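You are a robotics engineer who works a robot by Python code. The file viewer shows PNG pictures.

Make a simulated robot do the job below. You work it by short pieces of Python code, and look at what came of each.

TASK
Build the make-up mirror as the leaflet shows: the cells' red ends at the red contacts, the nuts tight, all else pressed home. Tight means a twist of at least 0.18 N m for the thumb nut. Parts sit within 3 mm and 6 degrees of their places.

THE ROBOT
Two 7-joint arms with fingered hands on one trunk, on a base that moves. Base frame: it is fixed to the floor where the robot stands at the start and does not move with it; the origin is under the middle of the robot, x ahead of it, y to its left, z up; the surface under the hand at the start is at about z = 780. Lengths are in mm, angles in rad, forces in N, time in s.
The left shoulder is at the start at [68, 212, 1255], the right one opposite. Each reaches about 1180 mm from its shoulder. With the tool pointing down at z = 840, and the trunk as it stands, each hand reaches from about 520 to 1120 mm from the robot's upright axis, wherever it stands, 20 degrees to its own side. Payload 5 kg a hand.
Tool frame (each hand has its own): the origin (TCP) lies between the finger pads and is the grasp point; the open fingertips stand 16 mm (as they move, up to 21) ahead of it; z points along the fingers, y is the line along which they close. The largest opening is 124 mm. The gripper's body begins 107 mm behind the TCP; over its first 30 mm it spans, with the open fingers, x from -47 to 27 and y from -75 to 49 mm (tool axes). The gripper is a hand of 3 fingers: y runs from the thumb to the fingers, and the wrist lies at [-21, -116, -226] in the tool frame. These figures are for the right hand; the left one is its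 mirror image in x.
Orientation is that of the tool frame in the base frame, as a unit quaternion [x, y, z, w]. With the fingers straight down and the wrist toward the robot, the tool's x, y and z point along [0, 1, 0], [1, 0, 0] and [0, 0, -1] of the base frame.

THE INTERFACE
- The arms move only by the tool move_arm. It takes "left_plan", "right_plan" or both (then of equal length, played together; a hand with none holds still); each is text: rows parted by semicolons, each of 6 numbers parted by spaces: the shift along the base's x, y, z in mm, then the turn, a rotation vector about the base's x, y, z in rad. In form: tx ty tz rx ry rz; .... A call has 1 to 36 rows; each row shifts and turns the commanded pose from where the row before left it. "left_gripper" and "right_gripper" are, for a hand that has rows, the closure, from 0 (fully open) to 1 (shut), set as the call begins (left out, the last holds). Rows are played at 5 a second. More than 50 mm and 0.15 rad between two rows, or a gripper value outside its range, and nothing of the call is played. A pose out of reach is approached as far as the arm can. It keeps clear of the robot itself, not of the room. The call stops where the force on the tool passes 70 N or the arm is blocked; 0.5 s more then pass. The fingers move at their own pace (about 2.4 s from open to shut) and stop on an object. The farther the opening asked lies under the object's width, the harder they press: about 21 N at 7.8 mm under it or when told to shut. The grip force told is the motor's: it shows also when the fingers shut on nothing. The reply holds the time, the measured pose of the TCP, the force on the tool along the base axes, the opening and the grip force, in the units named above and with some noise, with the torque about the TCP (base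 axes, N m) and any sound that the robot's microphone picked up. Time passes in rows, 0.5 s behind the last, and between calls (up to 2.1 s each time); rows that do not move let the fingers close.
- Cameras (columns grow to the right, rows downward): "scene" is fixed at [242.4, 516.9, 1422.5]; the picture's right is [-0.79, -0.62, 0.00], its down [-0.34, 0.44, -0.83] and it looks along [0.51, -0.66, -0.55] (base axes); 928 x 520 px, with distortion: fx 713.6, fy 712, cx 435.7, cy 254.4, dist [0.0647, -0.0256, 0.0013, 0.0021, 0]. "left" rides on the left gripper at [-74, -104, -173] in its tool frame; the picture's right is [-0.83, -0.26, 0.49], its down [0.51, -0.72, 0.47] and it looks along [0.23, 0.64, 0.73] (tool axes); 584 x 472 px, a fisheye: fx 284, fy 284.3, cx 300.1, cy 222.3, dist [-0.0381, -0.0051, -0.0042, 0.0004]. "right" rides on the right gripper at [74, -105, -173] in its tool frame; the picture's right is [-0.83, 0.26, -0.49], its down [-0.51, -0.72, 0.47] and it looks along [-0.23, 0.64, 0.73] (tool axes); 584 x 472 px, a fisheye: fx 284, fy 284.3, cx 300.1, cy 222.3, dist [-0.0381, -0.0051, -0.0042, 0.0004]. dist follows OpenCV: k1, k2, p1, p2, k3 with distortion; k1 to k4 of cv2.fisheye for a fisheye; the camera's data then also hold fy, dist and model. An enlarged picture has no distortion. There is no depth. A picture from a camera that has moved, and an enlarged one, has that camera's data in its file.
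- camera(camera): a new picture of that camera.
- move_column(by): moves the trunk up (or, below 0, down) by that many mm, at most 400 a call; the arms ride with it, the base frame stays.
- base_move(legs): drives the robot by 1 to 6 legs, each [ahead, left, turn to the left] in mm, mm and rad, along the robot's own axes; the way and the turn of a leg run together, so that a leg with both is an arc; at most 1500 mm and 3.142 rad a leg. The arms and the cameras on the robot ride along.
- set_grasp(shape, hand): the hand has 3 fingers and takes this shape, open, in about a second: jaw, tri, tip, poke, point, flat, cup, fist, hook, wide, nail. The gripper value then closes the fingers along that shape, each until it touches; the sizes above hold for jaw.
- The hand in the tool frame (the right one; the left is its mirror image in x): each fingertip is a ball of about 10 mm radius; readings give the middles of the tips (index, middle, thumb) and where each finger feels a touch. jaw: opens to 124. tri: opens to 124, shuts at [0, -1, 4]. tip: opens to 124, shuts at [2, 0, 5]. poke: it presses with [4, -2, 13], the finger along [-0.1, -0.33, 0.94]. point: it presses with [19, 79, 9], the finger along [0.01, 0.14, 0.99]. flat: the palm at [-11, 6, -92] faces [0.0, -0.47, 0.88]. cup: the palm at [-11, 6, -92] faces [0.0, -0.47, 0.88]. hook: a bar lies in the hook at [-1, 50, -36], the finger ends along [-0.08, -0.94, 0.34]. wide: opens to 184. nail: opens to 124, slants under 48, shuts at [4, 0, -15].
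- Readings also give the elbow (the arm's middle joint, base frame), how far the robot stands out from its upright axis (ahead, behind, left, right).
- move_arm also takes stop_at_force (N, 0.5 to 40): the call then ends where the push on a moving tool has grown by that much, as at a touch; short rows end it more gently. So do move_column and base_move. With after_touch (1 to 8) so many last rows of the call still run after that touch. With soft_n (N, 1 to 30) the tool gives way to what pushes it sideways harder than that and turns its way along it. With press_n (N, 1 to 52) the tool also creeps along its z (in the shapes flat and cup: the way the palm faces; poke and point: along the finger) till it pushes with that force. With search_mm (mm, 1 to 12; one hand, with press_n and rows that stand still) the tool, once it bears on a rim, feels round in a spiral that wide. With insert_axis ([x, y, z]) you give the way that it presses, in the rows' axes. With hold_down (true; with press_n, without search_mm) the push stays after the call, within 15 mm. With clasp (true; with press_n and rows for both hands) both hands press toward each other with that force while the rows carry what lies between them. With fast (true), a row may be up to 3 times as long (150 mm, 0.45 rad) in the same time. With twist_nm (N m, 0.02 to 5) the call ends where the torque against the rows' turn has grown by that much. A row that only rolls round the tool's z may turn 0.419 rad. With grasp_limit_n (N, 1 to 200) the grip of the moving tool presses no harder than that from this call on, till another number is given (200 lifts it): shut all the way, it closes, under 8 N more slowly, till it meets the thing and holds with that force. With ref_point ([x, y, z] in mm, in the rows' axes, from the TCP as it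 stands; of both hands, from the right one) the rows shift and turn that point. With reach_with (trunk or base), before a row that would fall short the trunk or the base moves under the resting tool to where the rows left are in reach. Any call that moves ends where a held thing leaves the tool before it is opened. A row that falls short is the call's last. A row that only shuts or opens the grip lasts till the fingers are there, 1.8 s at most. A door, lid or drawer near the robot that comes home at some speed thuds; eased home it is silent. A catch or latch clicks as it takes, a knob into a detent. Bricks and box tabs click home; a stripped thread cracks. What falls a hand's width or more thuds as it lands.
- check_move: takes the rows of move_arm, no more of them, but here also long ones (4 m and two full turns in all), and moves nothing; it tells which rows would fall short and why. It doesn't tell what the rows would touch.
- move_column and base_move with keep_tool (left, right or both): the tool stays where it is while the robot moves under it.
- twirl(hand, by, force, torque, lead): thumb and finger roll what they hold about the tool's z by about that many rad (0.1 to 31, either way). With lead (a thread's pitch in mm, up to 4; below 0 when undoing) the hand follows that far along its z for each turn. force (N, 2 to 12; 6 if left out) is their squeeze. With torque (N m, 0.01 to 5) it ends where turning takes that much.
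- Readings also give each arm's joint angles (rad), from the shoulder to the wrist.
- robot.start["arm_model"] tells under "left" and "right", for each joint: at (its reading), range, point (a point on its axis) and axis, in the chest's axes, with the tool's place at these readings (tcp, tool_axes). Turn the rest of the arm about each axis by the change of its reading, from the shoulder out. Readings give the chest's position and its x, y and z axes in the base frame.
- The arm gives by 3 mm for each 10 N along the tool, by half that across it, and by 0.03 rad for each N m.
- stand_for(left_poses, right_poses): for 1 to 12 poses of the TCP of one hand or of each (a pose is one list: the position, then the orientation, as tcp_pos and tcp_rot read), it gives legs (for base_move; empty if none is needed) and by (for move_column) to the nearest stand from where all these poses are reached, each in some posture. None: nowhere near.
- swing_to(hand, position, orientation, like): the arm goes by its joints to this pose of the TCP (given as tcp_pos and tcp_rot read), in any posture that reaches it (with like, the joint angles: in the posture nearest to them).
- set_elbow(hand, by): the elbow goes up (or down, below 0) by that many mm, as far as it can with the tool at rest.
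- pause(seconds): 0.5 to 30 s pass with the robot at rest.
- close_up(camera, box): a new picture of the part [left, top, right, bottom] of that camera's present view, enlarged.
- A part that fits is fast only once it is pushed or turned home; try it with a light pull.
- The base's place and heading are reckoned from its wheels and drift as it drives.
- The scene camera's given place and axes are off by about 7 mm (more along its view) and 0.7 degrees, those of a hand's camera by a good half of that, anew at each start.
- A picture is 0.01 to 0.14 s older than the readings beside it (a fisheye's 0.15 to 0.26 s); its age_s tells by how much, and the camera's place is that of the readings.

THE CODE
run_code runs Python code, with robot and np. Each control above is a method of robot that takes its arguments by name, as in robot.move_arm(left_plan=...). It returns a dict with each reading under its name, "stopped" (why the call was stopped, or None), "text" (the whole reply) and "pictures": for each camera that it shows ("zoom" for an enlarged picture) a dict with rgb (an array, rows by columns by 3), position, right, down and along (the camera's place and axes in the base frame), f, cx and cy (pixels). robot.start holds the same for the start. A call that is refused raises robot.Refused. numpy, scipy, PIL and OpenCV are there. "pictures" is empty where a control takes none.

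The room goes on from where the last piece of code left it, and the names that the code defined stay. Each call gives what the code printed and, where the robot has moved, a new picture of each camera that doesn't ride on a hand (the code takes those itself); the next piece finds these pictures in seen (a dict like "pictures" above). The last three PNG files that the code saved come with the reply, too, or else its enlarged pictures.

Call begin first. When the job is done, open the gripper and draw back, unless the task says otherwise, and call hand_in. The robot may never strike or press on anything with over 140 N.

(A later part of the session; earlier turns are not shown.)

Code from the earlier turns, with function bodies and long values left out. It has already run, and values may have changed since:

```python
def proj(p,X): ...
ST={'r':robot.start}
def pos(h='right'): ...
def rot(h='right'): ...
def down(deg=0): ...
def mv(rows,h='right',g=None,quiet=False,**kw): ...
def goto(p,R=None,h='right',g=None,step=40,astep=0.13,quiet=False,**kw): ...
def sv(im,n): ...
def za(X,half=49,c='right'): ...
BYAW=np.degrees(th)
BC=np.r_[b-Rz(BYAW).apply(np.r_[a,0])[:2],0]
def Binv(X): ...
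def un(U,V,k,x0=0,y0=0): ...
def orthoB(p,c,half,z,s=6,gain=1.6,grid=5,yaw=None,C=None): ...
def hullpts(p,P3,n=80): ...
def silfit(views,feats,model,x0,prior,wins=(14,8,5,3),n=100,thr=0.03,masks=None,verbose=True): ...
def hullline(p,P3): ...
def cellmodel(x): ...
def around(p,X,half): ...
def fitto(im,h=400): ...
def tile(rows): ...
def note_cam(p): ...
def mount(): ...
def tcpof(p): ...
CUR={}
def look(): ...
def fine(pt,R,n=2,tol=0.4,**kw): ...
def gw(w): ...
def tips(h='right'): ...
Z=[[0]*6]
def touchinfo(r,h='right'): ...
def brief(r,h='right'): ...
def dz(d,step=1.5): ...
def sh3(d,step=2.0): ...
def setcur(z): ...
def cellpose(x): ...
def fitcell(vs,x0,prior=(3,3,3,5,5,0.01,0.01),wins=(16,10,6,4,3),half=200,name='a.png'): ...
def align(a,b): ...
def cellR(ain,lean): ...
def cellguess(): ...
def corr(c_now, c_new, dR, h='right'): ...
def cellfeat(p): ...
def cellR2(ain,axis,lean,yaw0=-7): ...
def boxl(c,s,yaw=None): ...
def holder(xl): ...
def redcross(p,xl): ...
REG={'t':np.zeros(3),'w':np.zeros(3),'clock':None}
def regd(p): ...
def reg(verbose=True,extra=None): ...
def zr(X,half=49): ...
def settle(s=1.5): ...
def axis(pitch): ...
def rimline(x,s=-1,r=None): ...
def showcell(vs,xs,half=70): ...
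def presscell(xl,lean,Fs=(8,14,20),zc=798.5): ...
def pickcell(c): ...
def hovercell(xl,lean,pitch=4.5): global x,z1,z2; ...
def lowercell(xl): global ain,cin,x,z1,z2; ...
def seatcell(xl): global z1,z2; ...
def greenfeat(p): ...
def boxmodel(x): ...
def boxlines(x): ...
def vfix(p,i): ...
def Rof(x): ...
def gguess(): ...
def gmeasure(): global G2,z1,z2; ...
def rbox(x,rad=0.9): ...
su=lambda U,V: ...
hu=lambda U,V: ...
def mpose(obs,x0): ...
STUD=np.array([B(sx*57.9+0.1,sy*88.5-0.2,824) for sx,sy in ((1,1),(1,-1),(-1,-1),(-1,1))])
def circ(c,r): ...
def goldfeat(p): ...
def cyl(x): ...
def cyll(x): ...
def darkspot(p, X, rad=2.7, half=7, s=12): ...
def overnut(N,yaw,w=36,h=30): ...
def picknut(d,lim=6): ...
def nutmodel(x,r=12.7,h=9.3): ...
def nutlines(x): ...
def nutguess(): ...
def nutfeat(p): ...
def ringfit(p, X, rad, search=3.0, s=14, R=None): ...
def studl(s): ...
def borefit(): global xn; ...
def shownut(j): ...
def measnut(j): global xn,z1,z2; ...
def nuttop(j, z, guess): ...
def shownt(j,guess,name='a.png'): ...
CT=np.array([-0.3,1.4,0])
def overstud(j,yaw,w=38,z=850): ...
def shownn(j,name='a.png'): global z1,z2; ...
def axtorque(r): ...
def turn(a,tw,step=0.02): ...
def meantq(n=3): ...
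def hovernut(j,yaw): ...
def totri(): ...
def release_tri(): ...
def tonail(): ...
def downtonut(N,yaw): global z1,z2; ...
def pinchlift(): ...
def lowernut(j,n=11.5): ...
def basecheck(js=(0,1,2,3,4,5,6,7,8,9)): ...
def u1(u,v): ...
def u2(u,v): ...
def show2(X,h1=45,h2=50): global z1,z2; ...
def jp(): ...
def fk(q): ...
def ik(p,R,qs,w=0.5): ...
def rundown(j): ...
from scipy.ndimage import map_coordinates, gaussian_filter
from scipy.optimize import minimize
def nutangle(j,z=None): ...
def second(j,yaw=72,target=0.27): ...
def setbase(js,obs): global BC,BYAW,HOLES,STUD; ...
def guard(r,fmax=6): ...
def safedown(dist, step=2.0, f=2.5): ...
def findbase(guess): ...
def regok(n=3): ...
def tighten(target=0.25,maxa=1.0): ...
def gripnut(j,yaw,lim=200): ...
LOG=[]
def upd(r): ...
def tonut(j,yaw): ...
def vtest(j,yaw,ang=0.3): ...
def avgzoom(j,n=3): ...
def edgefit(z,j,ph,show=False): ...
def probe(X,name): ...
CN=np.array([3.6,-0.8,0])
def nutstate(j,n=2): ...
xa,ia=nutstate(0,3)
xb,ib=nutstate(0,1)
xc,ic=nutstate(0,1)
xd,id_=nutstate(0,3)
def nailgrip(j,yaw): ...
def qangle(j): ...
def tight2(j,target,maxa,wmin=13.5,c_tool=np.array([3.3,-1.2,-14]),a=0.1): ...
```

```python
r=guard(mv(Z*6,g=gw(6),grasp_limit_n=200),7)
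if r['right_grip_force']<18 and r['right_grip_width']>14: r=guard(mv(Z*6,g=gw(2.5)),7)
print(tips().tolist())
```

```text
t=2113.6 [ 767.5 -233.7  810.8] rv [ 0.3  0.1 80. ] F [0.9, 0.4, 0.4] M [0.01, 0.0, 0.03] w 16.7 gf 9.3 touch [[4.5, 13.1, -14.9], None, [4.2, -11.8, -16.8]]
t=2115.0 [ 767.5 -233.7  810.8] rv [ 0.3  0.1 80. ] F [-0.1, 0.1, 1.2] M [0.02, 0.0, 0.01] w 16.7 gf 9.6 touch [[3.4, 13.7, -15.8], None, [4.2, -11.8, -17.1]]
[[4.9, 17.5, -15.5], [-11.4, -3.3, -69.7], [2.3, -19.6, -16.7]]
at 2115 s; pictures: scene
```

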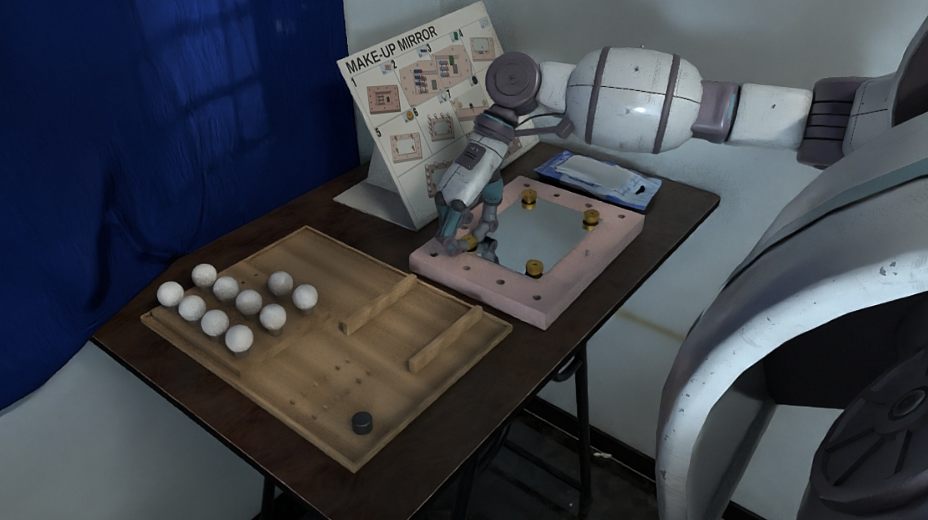

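```python
def stepclose():
    for w in (27,23.5,20,16.5,13,9.5):
        r=guard(mv(Z*6,g=gw(w),quiet=True),7); print(w,r['right_grip_width'],r['right_grip_force'],r.get('right_touch'))
        if r['right_grip_force']>19 or r['right_grip_width']<14: break
    return r['right_grip_width']>15 and r['right_grip_force']>15
mv(Z*6,g=gw(34),quiet=True); mv(dz(1.4,0.7)+Z*3,quiet=True)
if stepclose(): t=tight2(0,0.26,1.15)
shownn(0)
```

```text
27 27.2 0.0 None
23.5 23.8 1.1 [[2.5, 13.1, -14.1], None, None]
20 21.7 4.8 [[2.6, 12.8, -14.9], None, [4.5, -12.0, -16.3]]
16.5 19.3 8.3 [[3.0, 13.3, -15.4], None, [4.4, -11.5, -16.1]]
13 18.7 15.9 [[3.1, 12.5, -15.4], None, [2.6, -12.4, -15.5]]
9.5 18.7 21.4 [[2.8, 13.2, -15.4], None, [2.7, -11.7, -15.6]]
0 deg torque 0.045 nut 12.6 [-0.9 -0.2  0.4] 18.7 21.2 [4.6, 2.9]
6 deg torque 0.119 nut 11.2 [-3.6 -1.4  0.3] 18.2 21.2 [4.6, 3.5]
11 deg torque 0.104 nut 11.9 [-6.3  1.5 -0.2] 17.4 20.5 [5.6, 5.5]
17 deg torque 0.144 nut 11.7 [-6.5  1.2  0.5] 17.2 20.6 [5.6, 4.1]
23 deg torque 0.224 nut 9.9 [-5.5  6.   0.4] 17.1 20.9 [5.6, 2.7]
  reg [1, 2, 3, 5] [-0.52  2.2  -0.05] [0.02 0.   0.08] rms 0.32
true [ 762.95 -232.18  812.03] nut in tool [ -1.7   -0.52 -14.77]
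at 2143 s; pictures: scene, a.png
```

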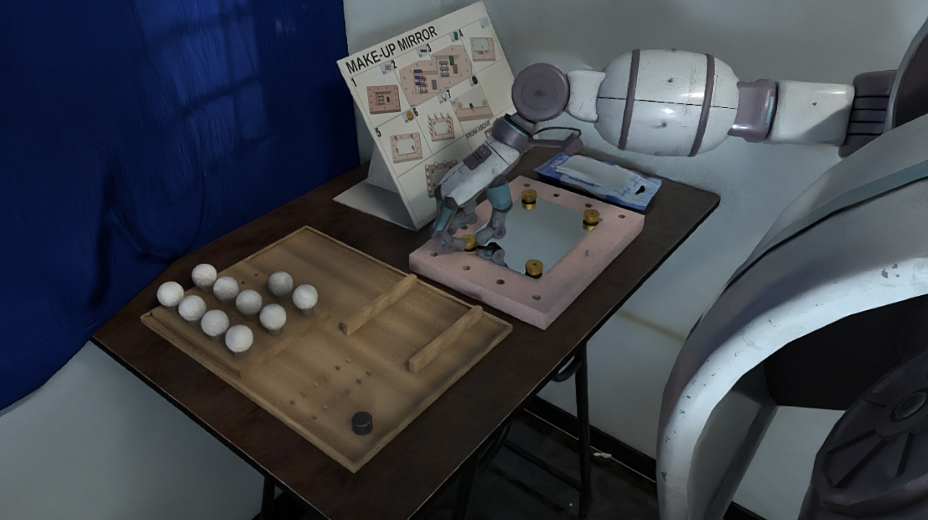

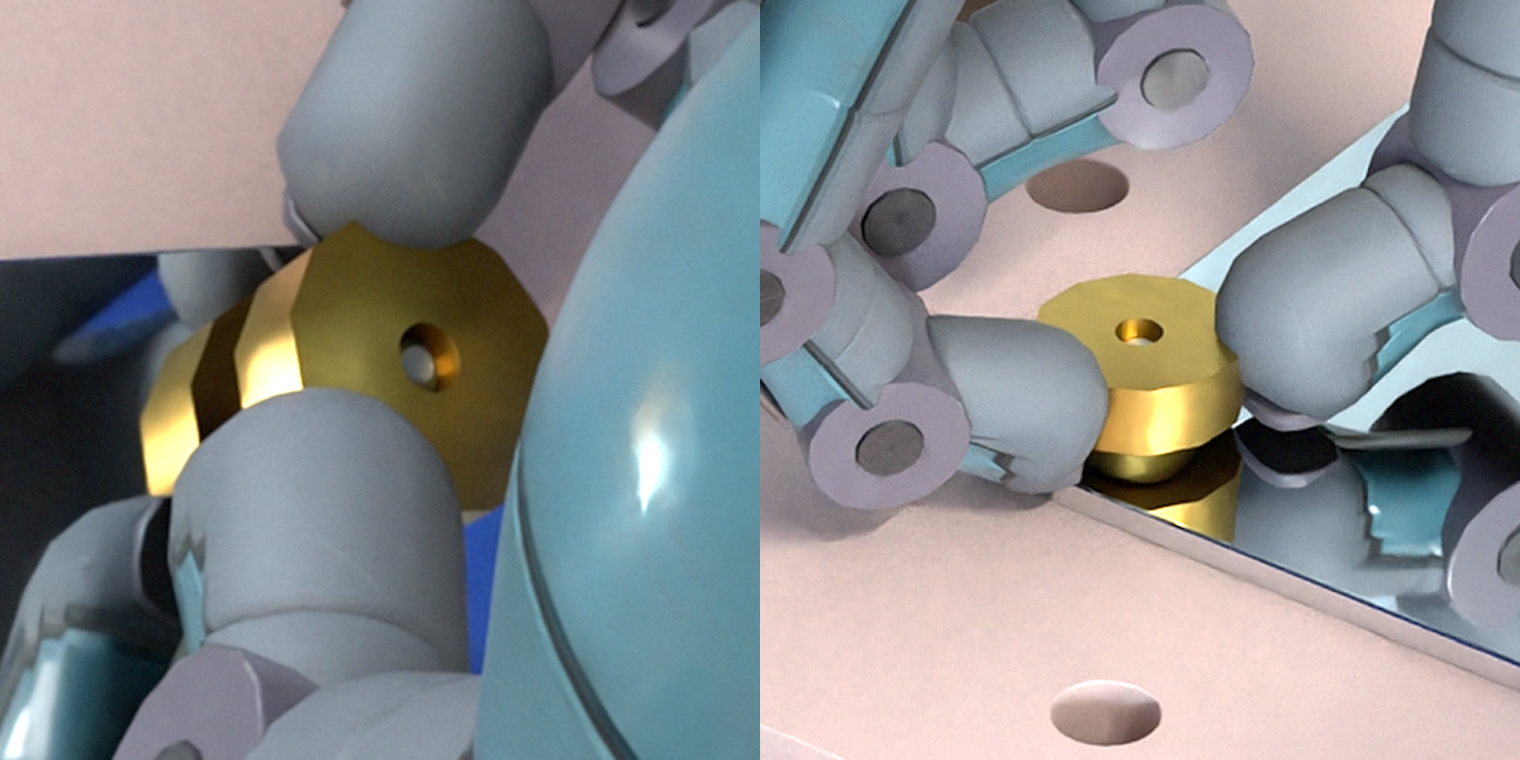

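```python
mv(Z*6,g=gw(38)); mv(dz(8,2)+dz(60,10),quiet=True); goto(pos()+[-20,0,20],down(55),quiet=True); settle(1.5)
findbase(np.r_[BC[:2],BYAW]); res=[nutstate(j,2) for j in range(4)]; print(LOG)
sv(np.zeros((4,4,3),np.uint8),'a.png')
```

```text
t=2146.6 [ 763.4 -232.2  810.5] rv [ 0.2  0.  57.7] F [-0.2, 0.8, -0.3] M [0.0, 0.01, -0.04] w 38.0 gf 0.1 touch None
holes [0, 1, 2, 4, 5, 7, 8, 9]
base [ 707.03 -322.54    0.  ] 0.11045214438445025 moved [ 2.1 -2. ] 1.27 res 0.35
nut 0 angle 11.1 R 12.76 [-0.24  0.43] 5.67
0 c [-0.13  0.29] ph 11.1 R 12.75 top 12.837 gap 3.846 [163, 28, 28] med 0.1
nut 1 angle 26.9 R 12.77 [-0.53  0.32] 5.29
1 c [-0.4   0.08] ph 26.9 R 12.76 top 12.817 gap 3.854 [160, 28, 56] med 0.11
nut 2 angle 1.0 R 12.75 [-0.17  0.  ] 5.58
2 c [-0.05 -0.23] ph 1.1 R 12.75 top 12.803 gap 3.825 [162, 42, 44] med 0.11
nut 3 angle 26.8 R 12.76 [0.08 0.23] 5.3
3 c [0.18 0.06] ph 26.9 R 12.75 top 12.825 gap 3.831 [162, 28, 14] med 0.1
[]
at 2151 s; pictures: scene
```

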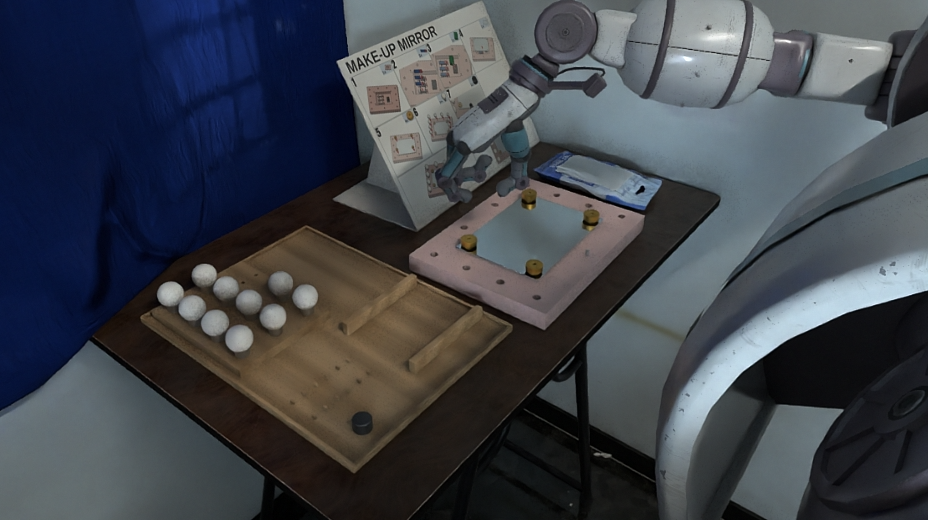

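```python
def nailpos(j,yaw,ez=-14.5):
    mv(Z*5,g=gw(37),quiet=True)
    Rg=down(yaw); P=np.r_[STUD[j][:2],834]-Rg.apply(CN)-[-0.3,1.0,0]
    guard(goto(P+[0,0,35],Rg,step=20,quiet=True)); guard(goto(P,Rg,step=10,quiet=True)); settle(2); regok()
    d=np.r_[STUD[j][:2],0]-(CUR['p']+CUR['R'].apply(CN)); d[2]=0; assert np.linalg.norm(d)<5.5
    guard(mv(sh3(d+[0,0,817-CUR['p'][2]],2.5)+Z*2,quiet=True),3.5)
    if safedown(3.0,step=1.5): mv(dz(1.0,0.5)+Z*2,quiet=True)
    for k in range(3):
        settle(1); regok(); e=CUR['R'].inv().apply(np.r_[STUD[j][:2],826.6]-CUR['p']); print('nut in tool',e)
        d=CUR['R'].apply(np.r_[e[:2]-[3.5,-1.2],0]); d[2]=np.clip(ez-e[2],-1.5,1.5)
        assert np.linalg.norm(d)<4.5
        if np.linalg.norm(d[:2])<0.6 and abs(d[2])<0.8: break
        guard(mv(sh3(0.8*d,0.7)+Z*2,quiet=True),3.5)
def tight3(j,target,maxa,c_tool,wmin=13.5,a=0.087,fmax=7):
    tot=0; prev=None; acc=0
    while True:
        rs=[upd(robot.pause(seconds=0.5)) for _ in range(4)]; c=rot().apply(c_tool)
        F=np.mean([r['right_ft_force'] for r in rs],0); M=np.mean([r['right_moment'] for r in rs],0); t=(M-np.cross(c/1000,F))[2]; r=rs[-1]
        an=qangle(j); acc+=0 if prev is None else (prev-an+12)%30-12; prev=an
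        print('hand %.0f nut %.1f (%.1f) torque %.3f'%(np.degrees(tot),acc,an,t),'Ftool',rot().inv().apply(F).round(1),r['right_grip_width'],r['right_grip_force'],tips()[:,0].tolist())
        if t>=target or tot>maxa or np.linalg.norm(F)>fmax or r['right_grip_width']<wmin: return t
        n=5; r=mv([[0,0,0,0,0,-a/n]]*n,ref_point=c.tolist(),quiet=True); tot+=a
        if r['stopped']: brief(r)
        if 'crack' in r['text'] or 'left the tool' in r['text']: return t
nailpos(3,72); print(qangle(3))
if stepclose(): t=tight3(3,0.25,0.75,np.array([3.5,-1.2,-14]))
shownn(3)
```

```text
reg [3, 4, 5] [ 0.5   1.41 -0.62] [ 0.01  0.   -0.01] rms 0.07
t=2160.8 [ 651.4 -235.5  813.5] rv [ 0.3  0.3 72.2] F [-0.6, -0.4, 0.1] M [0.0, -0.05, 0.01] w 37.9 gf 0.0 touch None
reg [3, 4, 5] [2.22 1.09 0.1 ] [ 0.   -0.03  0.01] rms 0.12
nut in tool [  2.82  -0.79 -12.26]
reg [3, 5] [0.43 3.54 1.4 ] [ 0.02 -0.01 -0.  ] rms 0.06
nut in tool [  3.93  -0.59 -14.05]
reg [3, 5] [0.52 2.42 0.47] [ 0. -0.  0.] rms 0.00
nut in tool [  3.47  -1.78 -13.59]
26.813693105102352
27 28.0 0.1 None
23.5 23.7 0.1 [[1.2, 14.1, -13.5], None, None]
20 21.7 4.5 [[2.3, 15.1, -15.2], None, [2.4, -12.5, -16.7]]
16.5 19.3 8.6 [[2.0, 13.0, -13.8], None, [1.4, -11.9, -16.0]]
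13 19.0 16.4 [[3.7, 12.7, -14.6], None, [1.2, -11.8, -16.6]]
9.5 18.5 21.0 [[2.6, 12.8, -15.7], None, [1.1, -12.1, -15.9]]
hand 0 nut 0.0 (27.4) torque 0.003 Ftool [2.9 0.7 0.3] 18.5 20.7 [5.4, -12.6, 2.9]
hand 5 nut -0.4 (27.8) torque 0.084 Ftool [ 6.2  1.9 -0.5] 17.8 20.6 [5.4, -12.6, 3.8]
hand 10 nut 1.1 (26.3) torque 0.196 Ftool [ 9.5  0.9 -0.1] 16.7 20.7 [6.7, -12.6, 3.8]
  reg [3, 5, 6] [ 0.78  1.44 -0.07] [-0.   -0.01  0.03] rms 0.20
true [ 651.09 -233.82  812.46] nut in tool [  1.49  -1.53 -14.33]
at 2185 s; pictures: scene, a.png
```

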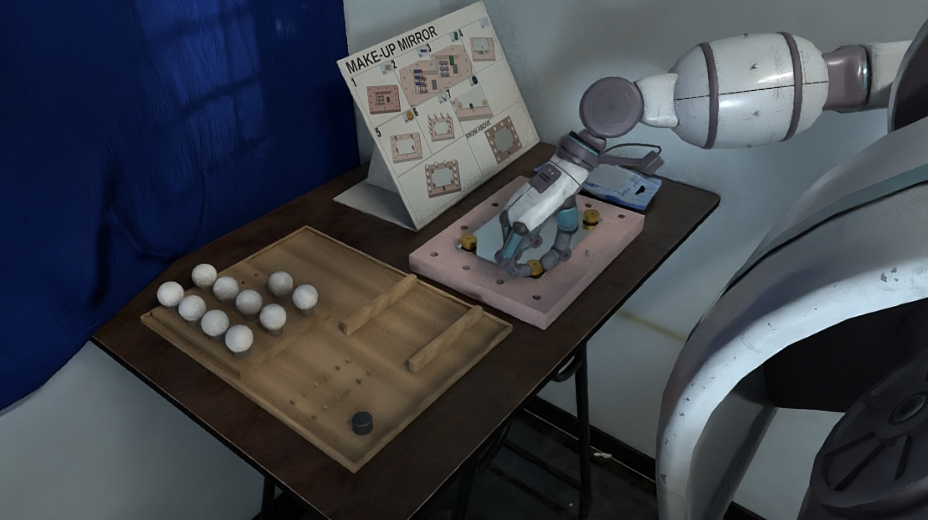

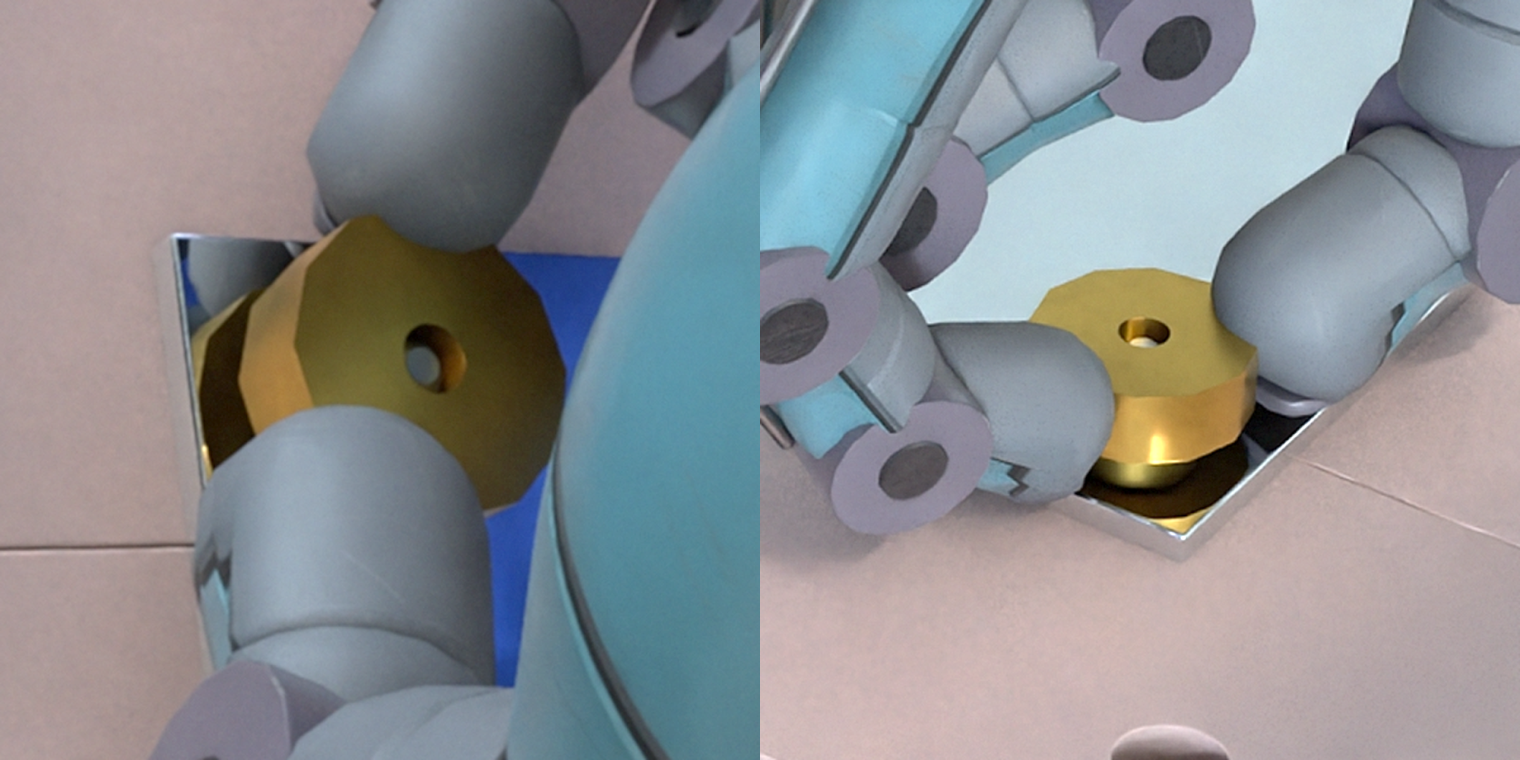

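```python
mv(Z*6,g=gw(38)); totri()
def tripos(j,yaw,ez=5.9):
    Rg=down(yaw); P=np.r_[STUD[j][:2],850]-Rg.apply(CT)-[-0.3,1.3,0]
    guard(goto(P+[0,0,35],Rg,step=20,quiet=True)); guard(goto(P,Rg,step=10,quiet=True)); settle(2); regok()
    d=np.r_[STUD[j][:2],0]-(CUR['p']+CUR['R'].apply(CT)); d[2]=0; assert np.linalg.norm(d)<5.5
    guard(mv(sh3(d+[0,0,836-CUR['p'][2]],2.5)+Z*2,quiet=True),3.5)
    for k in range(5):
        settle(1); regok(); e=CUR['R'].inv().apply(np.r_[STUD[j][:2],826.6]-CUR['p']); print('nut in tool',e,ST['r']['right_mean force'],ST['r'].get('right_touch'))
        d=CUR['R'].apply(np.r_[e[:2]-CT[:2],0]); d[2]=np.clip(ez-e[2],-1.8,1.5)
        if ST['r']['right_mean force'][2]>1.0: d[2]=0.8
        assert np.linalg.norm(d)<4.5
        if np.linalg.norm(d[:2])<0.7 and abs(d[2])<0.6: break
        guard(mv(sh3(0.8*d,0.7)+Z*2,quiet=True),5)
def triclose():
    for w in (27,23.5,20.2,17,13.8,10.5):
        r=guard(mv(Z*6,g=gw(w),quiet=True),7); print(w,r['right_grip_width'],r['right_grip_force'],r['right_ft_force'],r.get('right_touch'))
        if r['right_grip_force']>19 or r['right_grip_width']<13: break
    return r['right_grip_width']>13 and r['right_grip_force']>14
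tripos(0,86); print(qangle(0)); ok=triclose(); print(ok,tips().tolist()); shownn(0)
```

```text
t=2188.3 [ 648.9 -233.8  813.3] rv [-0.6  0.3 63.2] F [-0.2, -0.4, -0.5] M [0.0, 0.03, -0.01] w 38.4 gf 0.0 touch None
[[12.1, 27.9, 4.6], [-12.9, 28.4, 3.7], [-0.1, -29.4, 3.3]]
reg [1, 2, 3, 4, 5] [-1.25  1.62 -0.12] [ 0.01  0.02 -0.01] rms 0.23
reg [1, 2, 3, 5] [-0.63  2.11  0.47] [ 0.02  0.01 -0.03] rms 0.13
nut in tool [0.08 2.61 9.89] [0.24, -0.11, 0.16] None
reg [1, 2, 3, 5] [0.17 2.03 0.21] [ 0.02  0.   -0.02] rms 0.20
nut in tool [0.29 1.42 9.12] [0.05, 0.19, -0.01] None
reg [1, 2, 3, 5] [0.2  1.75 0.32] [ 0.02  0.01 -0.06] rms 0.16
nut in tool [-1.24  1.2   7.27] [-0.09, 0.11, 0.47] None
reg [1, 2, 3, 5] [0.55 1.95 0.09] [ 0.   -0.02  0.01] rms 0.11
nut in tool [-0.27  2.39  6.1 ] [-0.05, -0.2, 0.01] None
reg [1, 2, 3, 5] [-0.38  2.68  0.4 ] [ 0.03  0.01 -0.03] rms 0.16
nut in tool [-0.27  2.42  5.34] [0.0, -0.06, -0.03] None
10.500138735058737
27 27.5 0.0 [0.0, -0.1, 0.2] None
23.5 22.6 0.1 [-0.7, 0.6, 0.1] None
20.2 20.3 0.1 [0.4, 1.3, 0.8] [[5.9, 13.2, 4.8], [-6.8, 13.3, 5.1], None]
17 19.5 6.9 [-1.4, 0.9, 0.3] [[5.1, 12.8, 4.0], [-6.6, 11.7, 5.0], [1.0, -10.5, 4.3]]
13.8 16.2 6.2 [-0.1, 0.8, 0.4] [[6.5, 12.6, 5.3], [-8.1, 12.2, 5.6], [1.4, -9.8, 5.2]]
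10.5 16.0 15.2 [-1.0, 0.8, 0.1] [[7.0, 12.5, 5.2], [-8.2, 12.4, 4.4], [1.0, -10.8, 4.1]]
True [[12.3, 16.7, 4.6], [-12.0, 17.8, 5.3], [-0.1, -17.3, 3.5]]
  reg [1, 2, 3, 4, 5] [-1.22  1.54  0.82] [ 0.01  0.   -0.01] rms 0.15
true [ 764.59 -234.64  832.6 ] nut in tool [-0.21  0.55  5.8 ]
at 2225 s; pictures: scene, a.png
```

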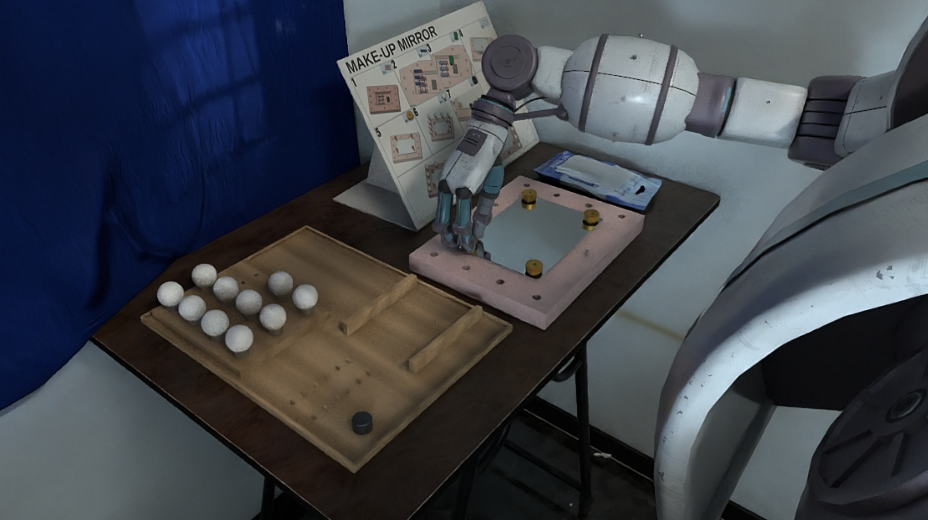

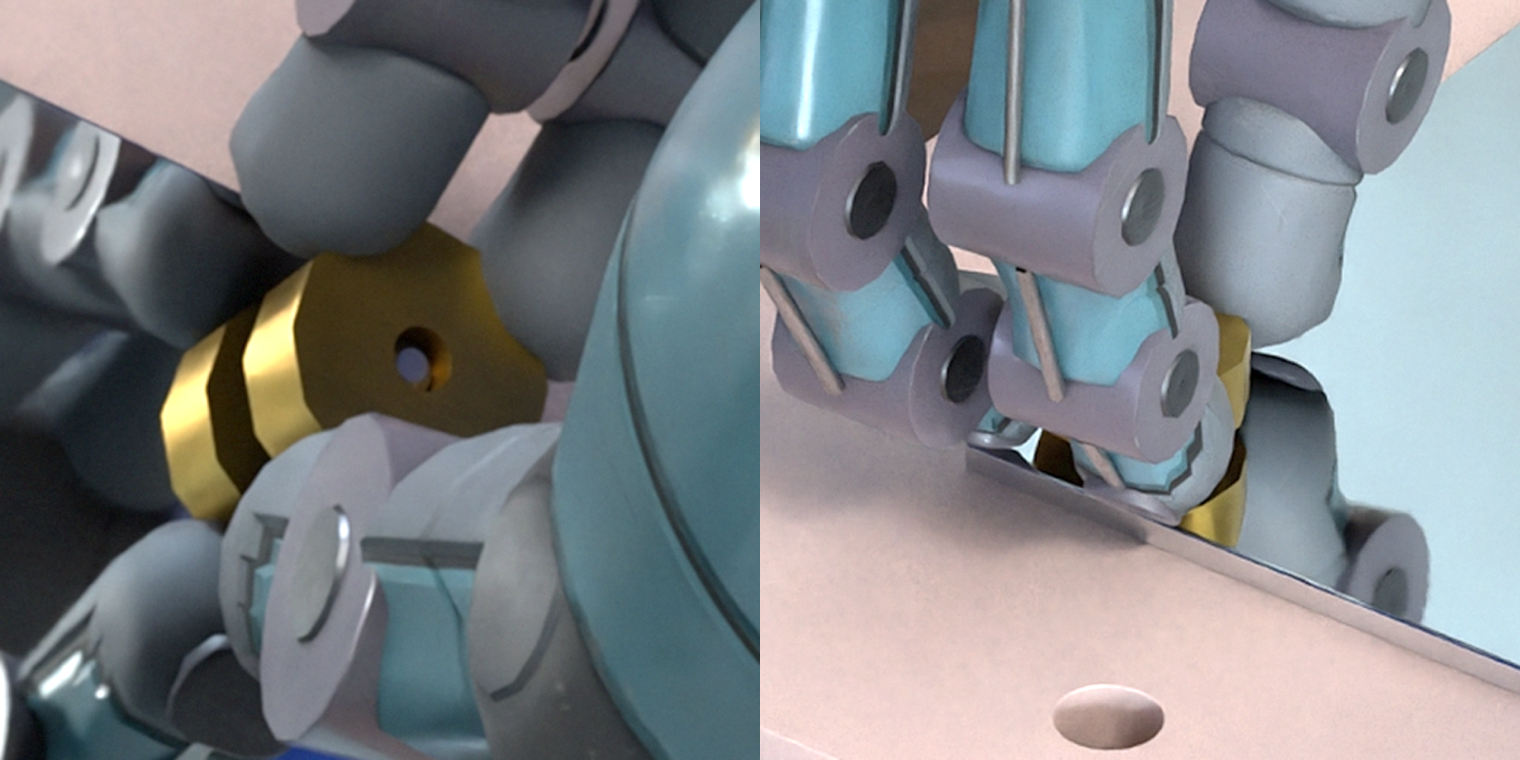

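```python
def handangle(j):
    X=np.r_[STUD[j][:2],826.6]; z=za(X,38); z=regd(z) if False else z
    c,sc=ringfit(z,X-np.r_[REG['mean'][:2],0],2.75); im=gaussian_filter(z['rgb'].astype(float),(1.0,1.0,0))
    def score(x):
        ph,dx,dy=x; A=np.radians(ph+30*np.arange(13)); V=np.c_[np.cos(A),np.sin(A)]*12.75
        t=np.linspace(0.03,0.97,14)[None,:,None]; P=(V[:-1,None]*(1-t)+V[1:,None]*t); n=(V[:-1]+V[1:]); n=(n/np.linalg.norm(n,axis=1)[:,None])[:,None]; o=[]
        for s in (-0.2,0.2):
            Q=(P+s*n).reshape(-1,2)+c[:2]+[dx,dy]; uv=proj(z,np.c_[Q,np.full(len(Q),c[2])]); o.append(np.stack([map_coordinates(im[...,k],[uv[:,1],uv[:,0]],order=1) for k in range(3)],1))
        return -np.mean(np.sqrt(np.linalg.norm(o[0]-o[1],axis=1)))+0.3*(dx*dx+dy*dy)
    b=min((minimize(score,[ph,0,0],method='Nelder-Mead',options=dict(initial_simplex=np.array([ph,0,0])+np.vstack([np.zeros(3),np.diag([4,0.2,0.2])]),xatol=0.03,fatol=1e-3)) for ph in (0,6,12,18,24)),key=lambda o:o.fun)
    return b.x[0]%30
def tight3(j,target,maxa,c_tool,wmin=12,a=0.087,fmax=7.5,relief=0.08):
    tot=0; prev=None; acc=0
    while True:
        rs=[upd(robot.pause(seconds=0.5)) for _ in range(5)]; c=rot().apply(c_tool)
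        F=np.mean([r['right_ft_force'] for r in rs],0); M=np.mean([r['right_moment'] for r in rs],0); t=(M-np.cross(c/1000,F))[2]; r=rs[-1]
        an=handangle(j); acc+=0 if prev is None else (prev-an+12)%30-12; prev=an
        print('hand %.0f nut %.1f (%.1f) torque %.3f'%(np.degrees(tot),acc,an,t),'Ftool',rot().inv().apply(F).round(1),r['right_grip_width'],r['right_grip_force'],tips()[:,0].tolist())
        if t>=target or tot>maxa or np.linalg.norm(F)>fmax or r['right_grip_width']<wmin: return t
        n=5; s=np.clip(np.r_[F[:2]*relief,0],-0.6,0.6)/n; r=mv([[s[0],s[1],0,0,0,-a/n]]*n,ref_point=c.tolist(),quiet=True); tot+=a
        if r['stopped']: brief(r)
        if 'crack' in r['text'] or 'left the tool' in r['text']: return t
r=guard(mv(Z*6,g=gw(7)),7)
if r['right_grip_width']>13: t=tight3(0,0.265,0.9,np.array([-0.2,1.0,5]))
shownn(0)
```

```text
t=2226.0 [ 765.5 -236.1  832.1] rv [-0.2  0.2 86. ] F [-1.2, -0.8, 0.6] M [-0.05, 0.02, 0.06] w 15.9 gf 20.5 touch [[7.4, 11.4, 4.9], [-8.9, 11.5, 5.1], [1.1, -10.4, 4.9]]
hand 0 nut 0.0 (10.9) torque 0.071 Ftool [ 0.9 -0.7  0.1] 15.9 20.5 [11.4, -12.5, -0.1]
hand 5 nut -0.3 (11.1) torque 0.153 Ftool [ 0.8 -0.9  0.1] 15.5 21.2 [11.4, -12.5, -0.5]
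hand 10 nut 6.8 (4.0) torque 0.212 Ftool [ 1.5  2.5 -0.1] 15.5 21.2 [13.1, -12.5, -0.4]
hand 15 nut 9.1 (1.7) torque 0.211 Ftool [-1.7  2.1  0.1] 15.5 21.2 [13.1, -12.5, -0.2]
hand 20 nut 14.8 (26.1) torque 0.224 Ftool [ 0.1 -0.4  0.1] 15.8 20.8 [13.1, -13.6, -0.2]
hand 25 nut 20.3 (20.6) torque 0.242 Ftool [ 0.8 -1.9 -0.1] 15.5 20.4 [13.1, -13.7, -0.2]
hand 30 nut 24.4 (16.5) torque 0.270 Ftool [ 2.4 -0.3 -0.4] 15.5 20.8 [13.1, -13.7, -0.2]
  reg [1, 2, 3, 5] [ 0.15 -0.27  0.32] [-0.01 -0.02  0.03] rms 0.16
true [ 764.03 -235.12  834.12] nut in tool [-0.11  1.33  7.31]
at 2252 s; pictures: scene, a.png
```

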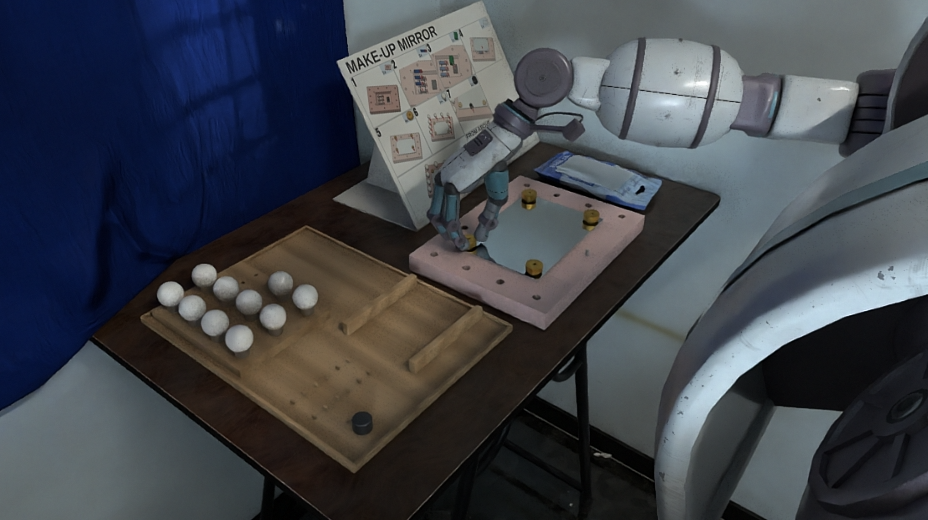

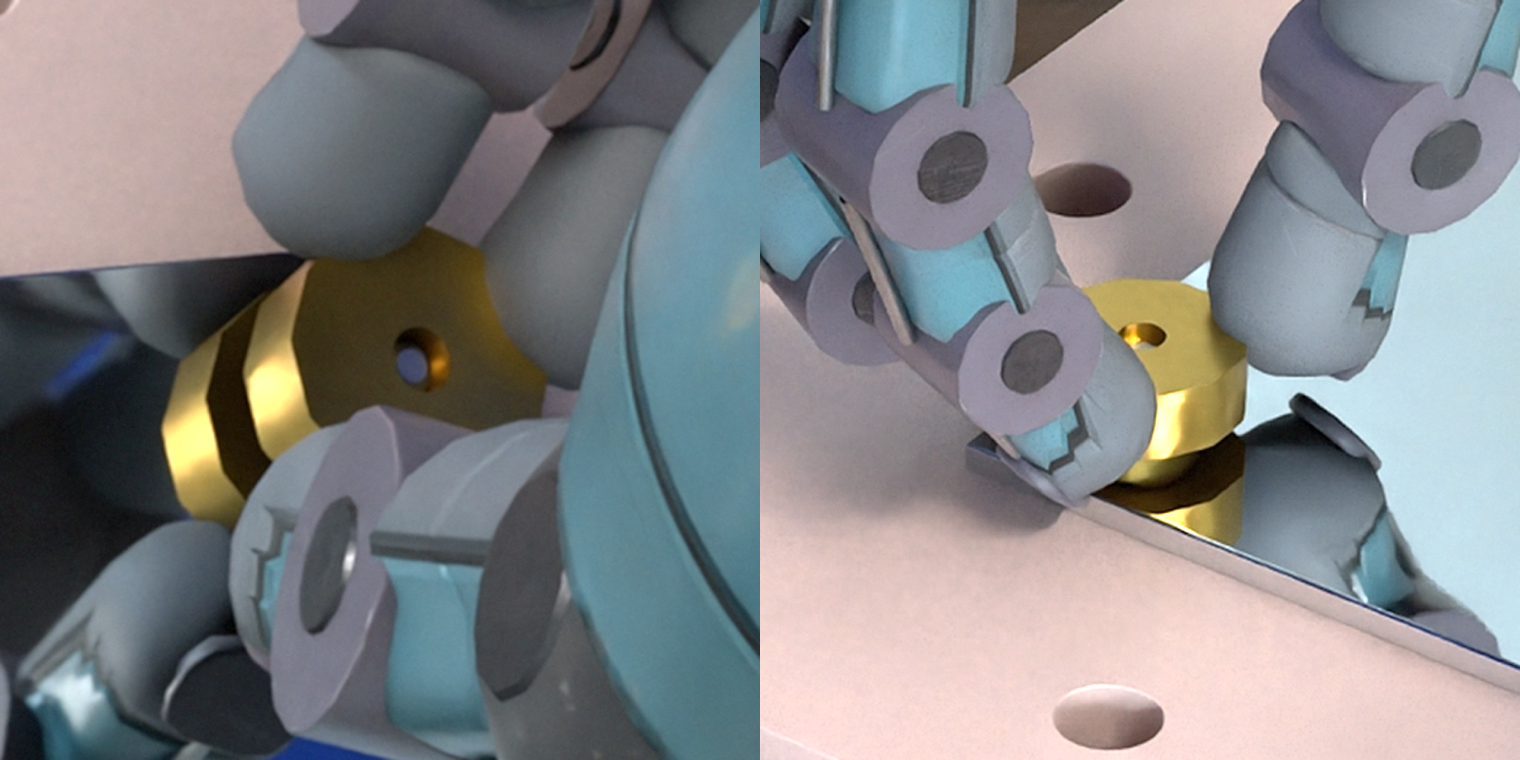

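```python
def trirel():
    mv(Z*8,g=gw(39),quiet=True); meantq(2); mv(dz(10,2.5)+dz(45,10),quiet=True)
def retight(j,yaw,target=0.265):
    tripos(j,yaw); ok=triclose()
    if ok and ST['r']['right_grip_force']<19: r=guard(mv(Z*6,g=gw(7)),7); ok=r['right_grip_width']>13
    if not ok: print('grip not good'); return None
    return tight3(j,target,0.9,np.array([-0.2,1.0,5]))
trirel(); t=retight(3,86); shownn(3)
```

```text
torque [-0.01  0.02]
reg [3, 4, 5] [ 0.41  2.47 -0.3 ] [-0.01 -0.02  0.05] rms 0.14
reg [3, 4, 5] [-0.72  1.55  1.11] [ 0.   -0.   -0.01] rms 0.07
nut in tool [0.26 1.58 9.35] [0.13, -0.04, 0.01] None
reg [3, 4, 5] [ 0.73  1.56 -0.69] [ 0.  0. -0.] rms 0.12
nut in tool [-0.3   0.96  8.27] [0.0, 0.16, 0.16] None
reg [3, 4, 5] [1.63 1.67 0.1 ] [ 0.   -0.02  0.01] rms 0.15
nut in tool [-0.46  1.    7.55] [-0.04, 0.03, 0.01] None
reg [3, 4, 5] [1.22 2.22 0.52] [ 0.02  0.01 -0.03] rms 0.09
nut in tool [0.2  0.52 4.7 ] [0.43, 0.14, -0.15] None
reg [3, 4, 5] [ 0.69  2.2  -0.25] [ 0.01  0.01 -0.  ] rms 0.08
nut in tool [0.1  0.52 5.68] [-0.24, -0.56, 0.2] None
27 27.0 0.1 [-0.1, -0.3, -0.5] None
23.5 24.1 0.1 [0.4, 0.0, -0.3] [None, [-7.5, 15.8, 4.5], None]
20.2 19.7 3.0 [-0.3, 2.0, 0.9] [[6.2, 14.0, 4.7], [-8.1, 13.6, 5.1], [2.5, -8.7, 5.1]]
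17 20.0 8.6 [0.0, 1.3, -0.1] [[6.3, 14.5, 5.5], [-8.1, 14.4, 5.6], [1.6, -9.3, 4.6]]
13.8 20.0 17.3 [0.9, 1.1, 0.1] [[7.4, 13.0, 4.2], [-9.2, 13.1, 4.2], [1.7, -8.3, 4.8]]
10.5 17.8 19.5 [-0.1, 1.0, 1.0] [[6.6, 12.3, 5.0], [-8.1, 13.2, 5.2], [1.4, -8.3, 5.4]]
hand 0 nut 0.0 (27.2) torque 0.058 Ftool [-0.3  1.5 -1. ] 17.9 19.4 [11.6, -12.9, 0.3]
hand 5 nut 0.9 (26.3) torque 0.163 Ftool [ 2.6  2.1 -0.2] 17.8 19.5 [12.7, -11.9, 0.1]
hand 10 nut 2.2 (25.0) torque 0.156 Ftool [ 3.9  2.3 -2. ] 15.9 15.0 [11.7, -12.1, 3.7]
hand 15 nut 1.0 (26.2) torque 0.067 Ftool [ 6.6  2.5 -2.3] 15.9 14.9 [11.6, -12.1, 1.2]
hand 20 nut -0.6 (27.8) torque 0.142 Ftool [ 5.2  3.  -4. ] 15.5 14.0 [11.7, -12.8, -0.5]
hand 25 nut 1.8 (25.4) torque 0.199 Ftool [ 6.3  3.1 -2.8] 16.2 15.0 [11.7, -12.1, 0.2]
  reg [3, 4, 5, 6] [ 0.46  2.1  -0.01] [ 0.01 -0.    0.  ] rms 0.12
true [ 645.71 -233.65  834.57] nut in tool [-3.3   0.99  7.77]
at 2307 s; pictures: scene, a.png
```

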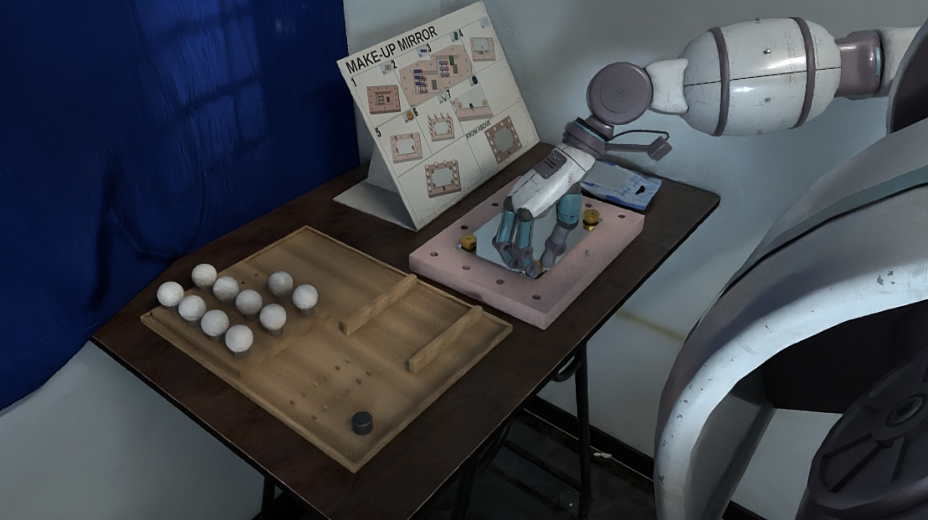

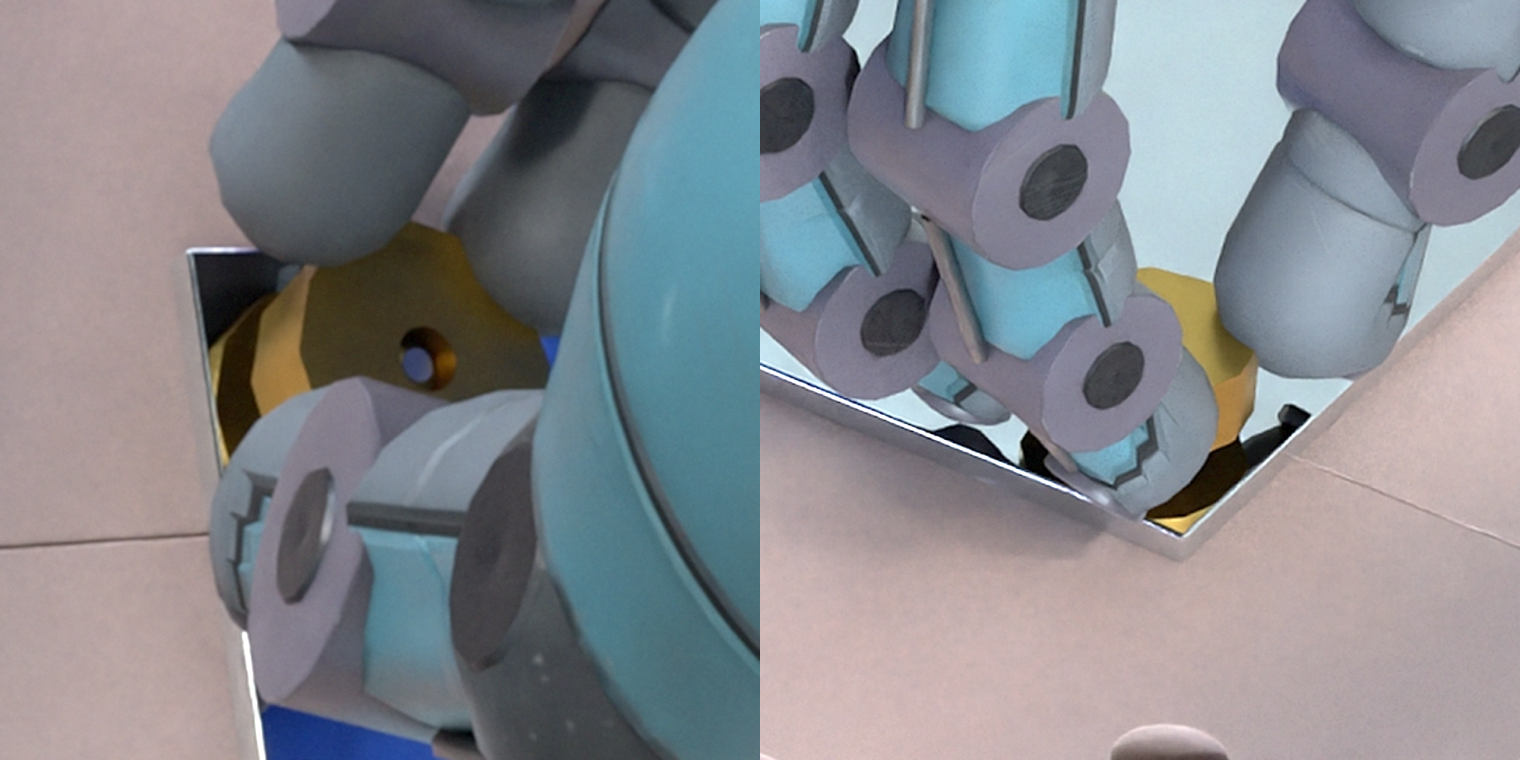

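```python
def retight(j,yaw,target=0.265):
    tripos(j,yaw,ez=5.5); ok=triclose()
    if ok:
        r=guard(mv(Z*6,g=gw(7)),7); ok=r['right_grip_width']>13
    if ok and r['right_grip_width']>16.5: r=guard(mv(Z*6,g=gw(3.8)),7); ok=r['right_grip_width']>13
    if not ok: print('grip not good'); return None
    return tight3(j,target,0.9,np.array([-0.2,1.0,5]),relief=0.04)
trirel(); t=retight(3,74); shownn(3)
```

```text
torque [ 0.03 -0.  ]
reg [3, 4, 5] [-0.27  1.83  0.31] [ 0.01  0.02 -0.03] rms 0.11
reg [3, 4, 5] [ 1.11  0.89 -0.93] [ 0.01  0.01 -0.02] rms 0.14
nut in tool [ 0.32 -0.54 10.87] [0.09, -0.12, -0.16] None
reg [3, 4] [0.77 2.75 1.07] [ 0.01 -0.02  0.01] rms 0.07
nut in tool [-1.57  1.72  8.67] [-0.04, 0.03, 0.03] None
reg [3, 5] [0.44 1.87 0.3 ] [ 0.01  0.01 -0.01] rms 0.05
nut in tool [0.77 1.49 7.51] [0.07, 0.02, -0.34] None
reg [3, 4, 5] [ 1.06  1.67 -0.06] [ 0.01  0.   -0.01] rms 0.07
nut in tool [-0.41  0.5   6.15] [-0.05, 0.06, -0.08] None
reg [3, 4, 5] [ 0.98  0.2  -0.22] [-0.01 -0.    0.  ] rms 0.05
nut in tool [-1.2   1.61  6.72] [0.0, -0.03, 0.09] None
27 26.8 0.1 [0.1, 0.3, 0.0] None
23.5 24.0 0.0 [-0.2, 0.3, -0.5] None
20.2 19.3 1.3 [0.6, 0.6, 1.0] [[8.4, 12.1, 4.9], [-8.6, 11.1, 5.2], [-0.8, -9.8, 3.8]]
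17 20.1 5.6 [0.9, 1.4, 1.3] [[8.2, 11.5, 3.4], [-9.2, 11.9, 4.6], [-0.4, -9.5, 4.2]]
13.8 17.8 8.9 [-0.5, 1.6, 1.5] [[7.5, 12.8, 5.1], [-9.2, 12.0, 5.0], [0.3, -10.3, 3.6]]
10.5 17.6 13.1 [0.9, 1.4, 1.2] [[8.2, 12.6, 4.7], [-8.6, 12.0, 4.9], [0.1, -9.2, 4.0]]
grip not good
  reg [3, 4, 5] [ 0.01 -0.06 -1.5 ] [-0.03  0.    0.03] rms 0.16
true [ 649.39 -235.28  832.4 ] nut in tool [0.55 0.84 5.6 ]
at 2341 s; pictures: scene, a.png
```

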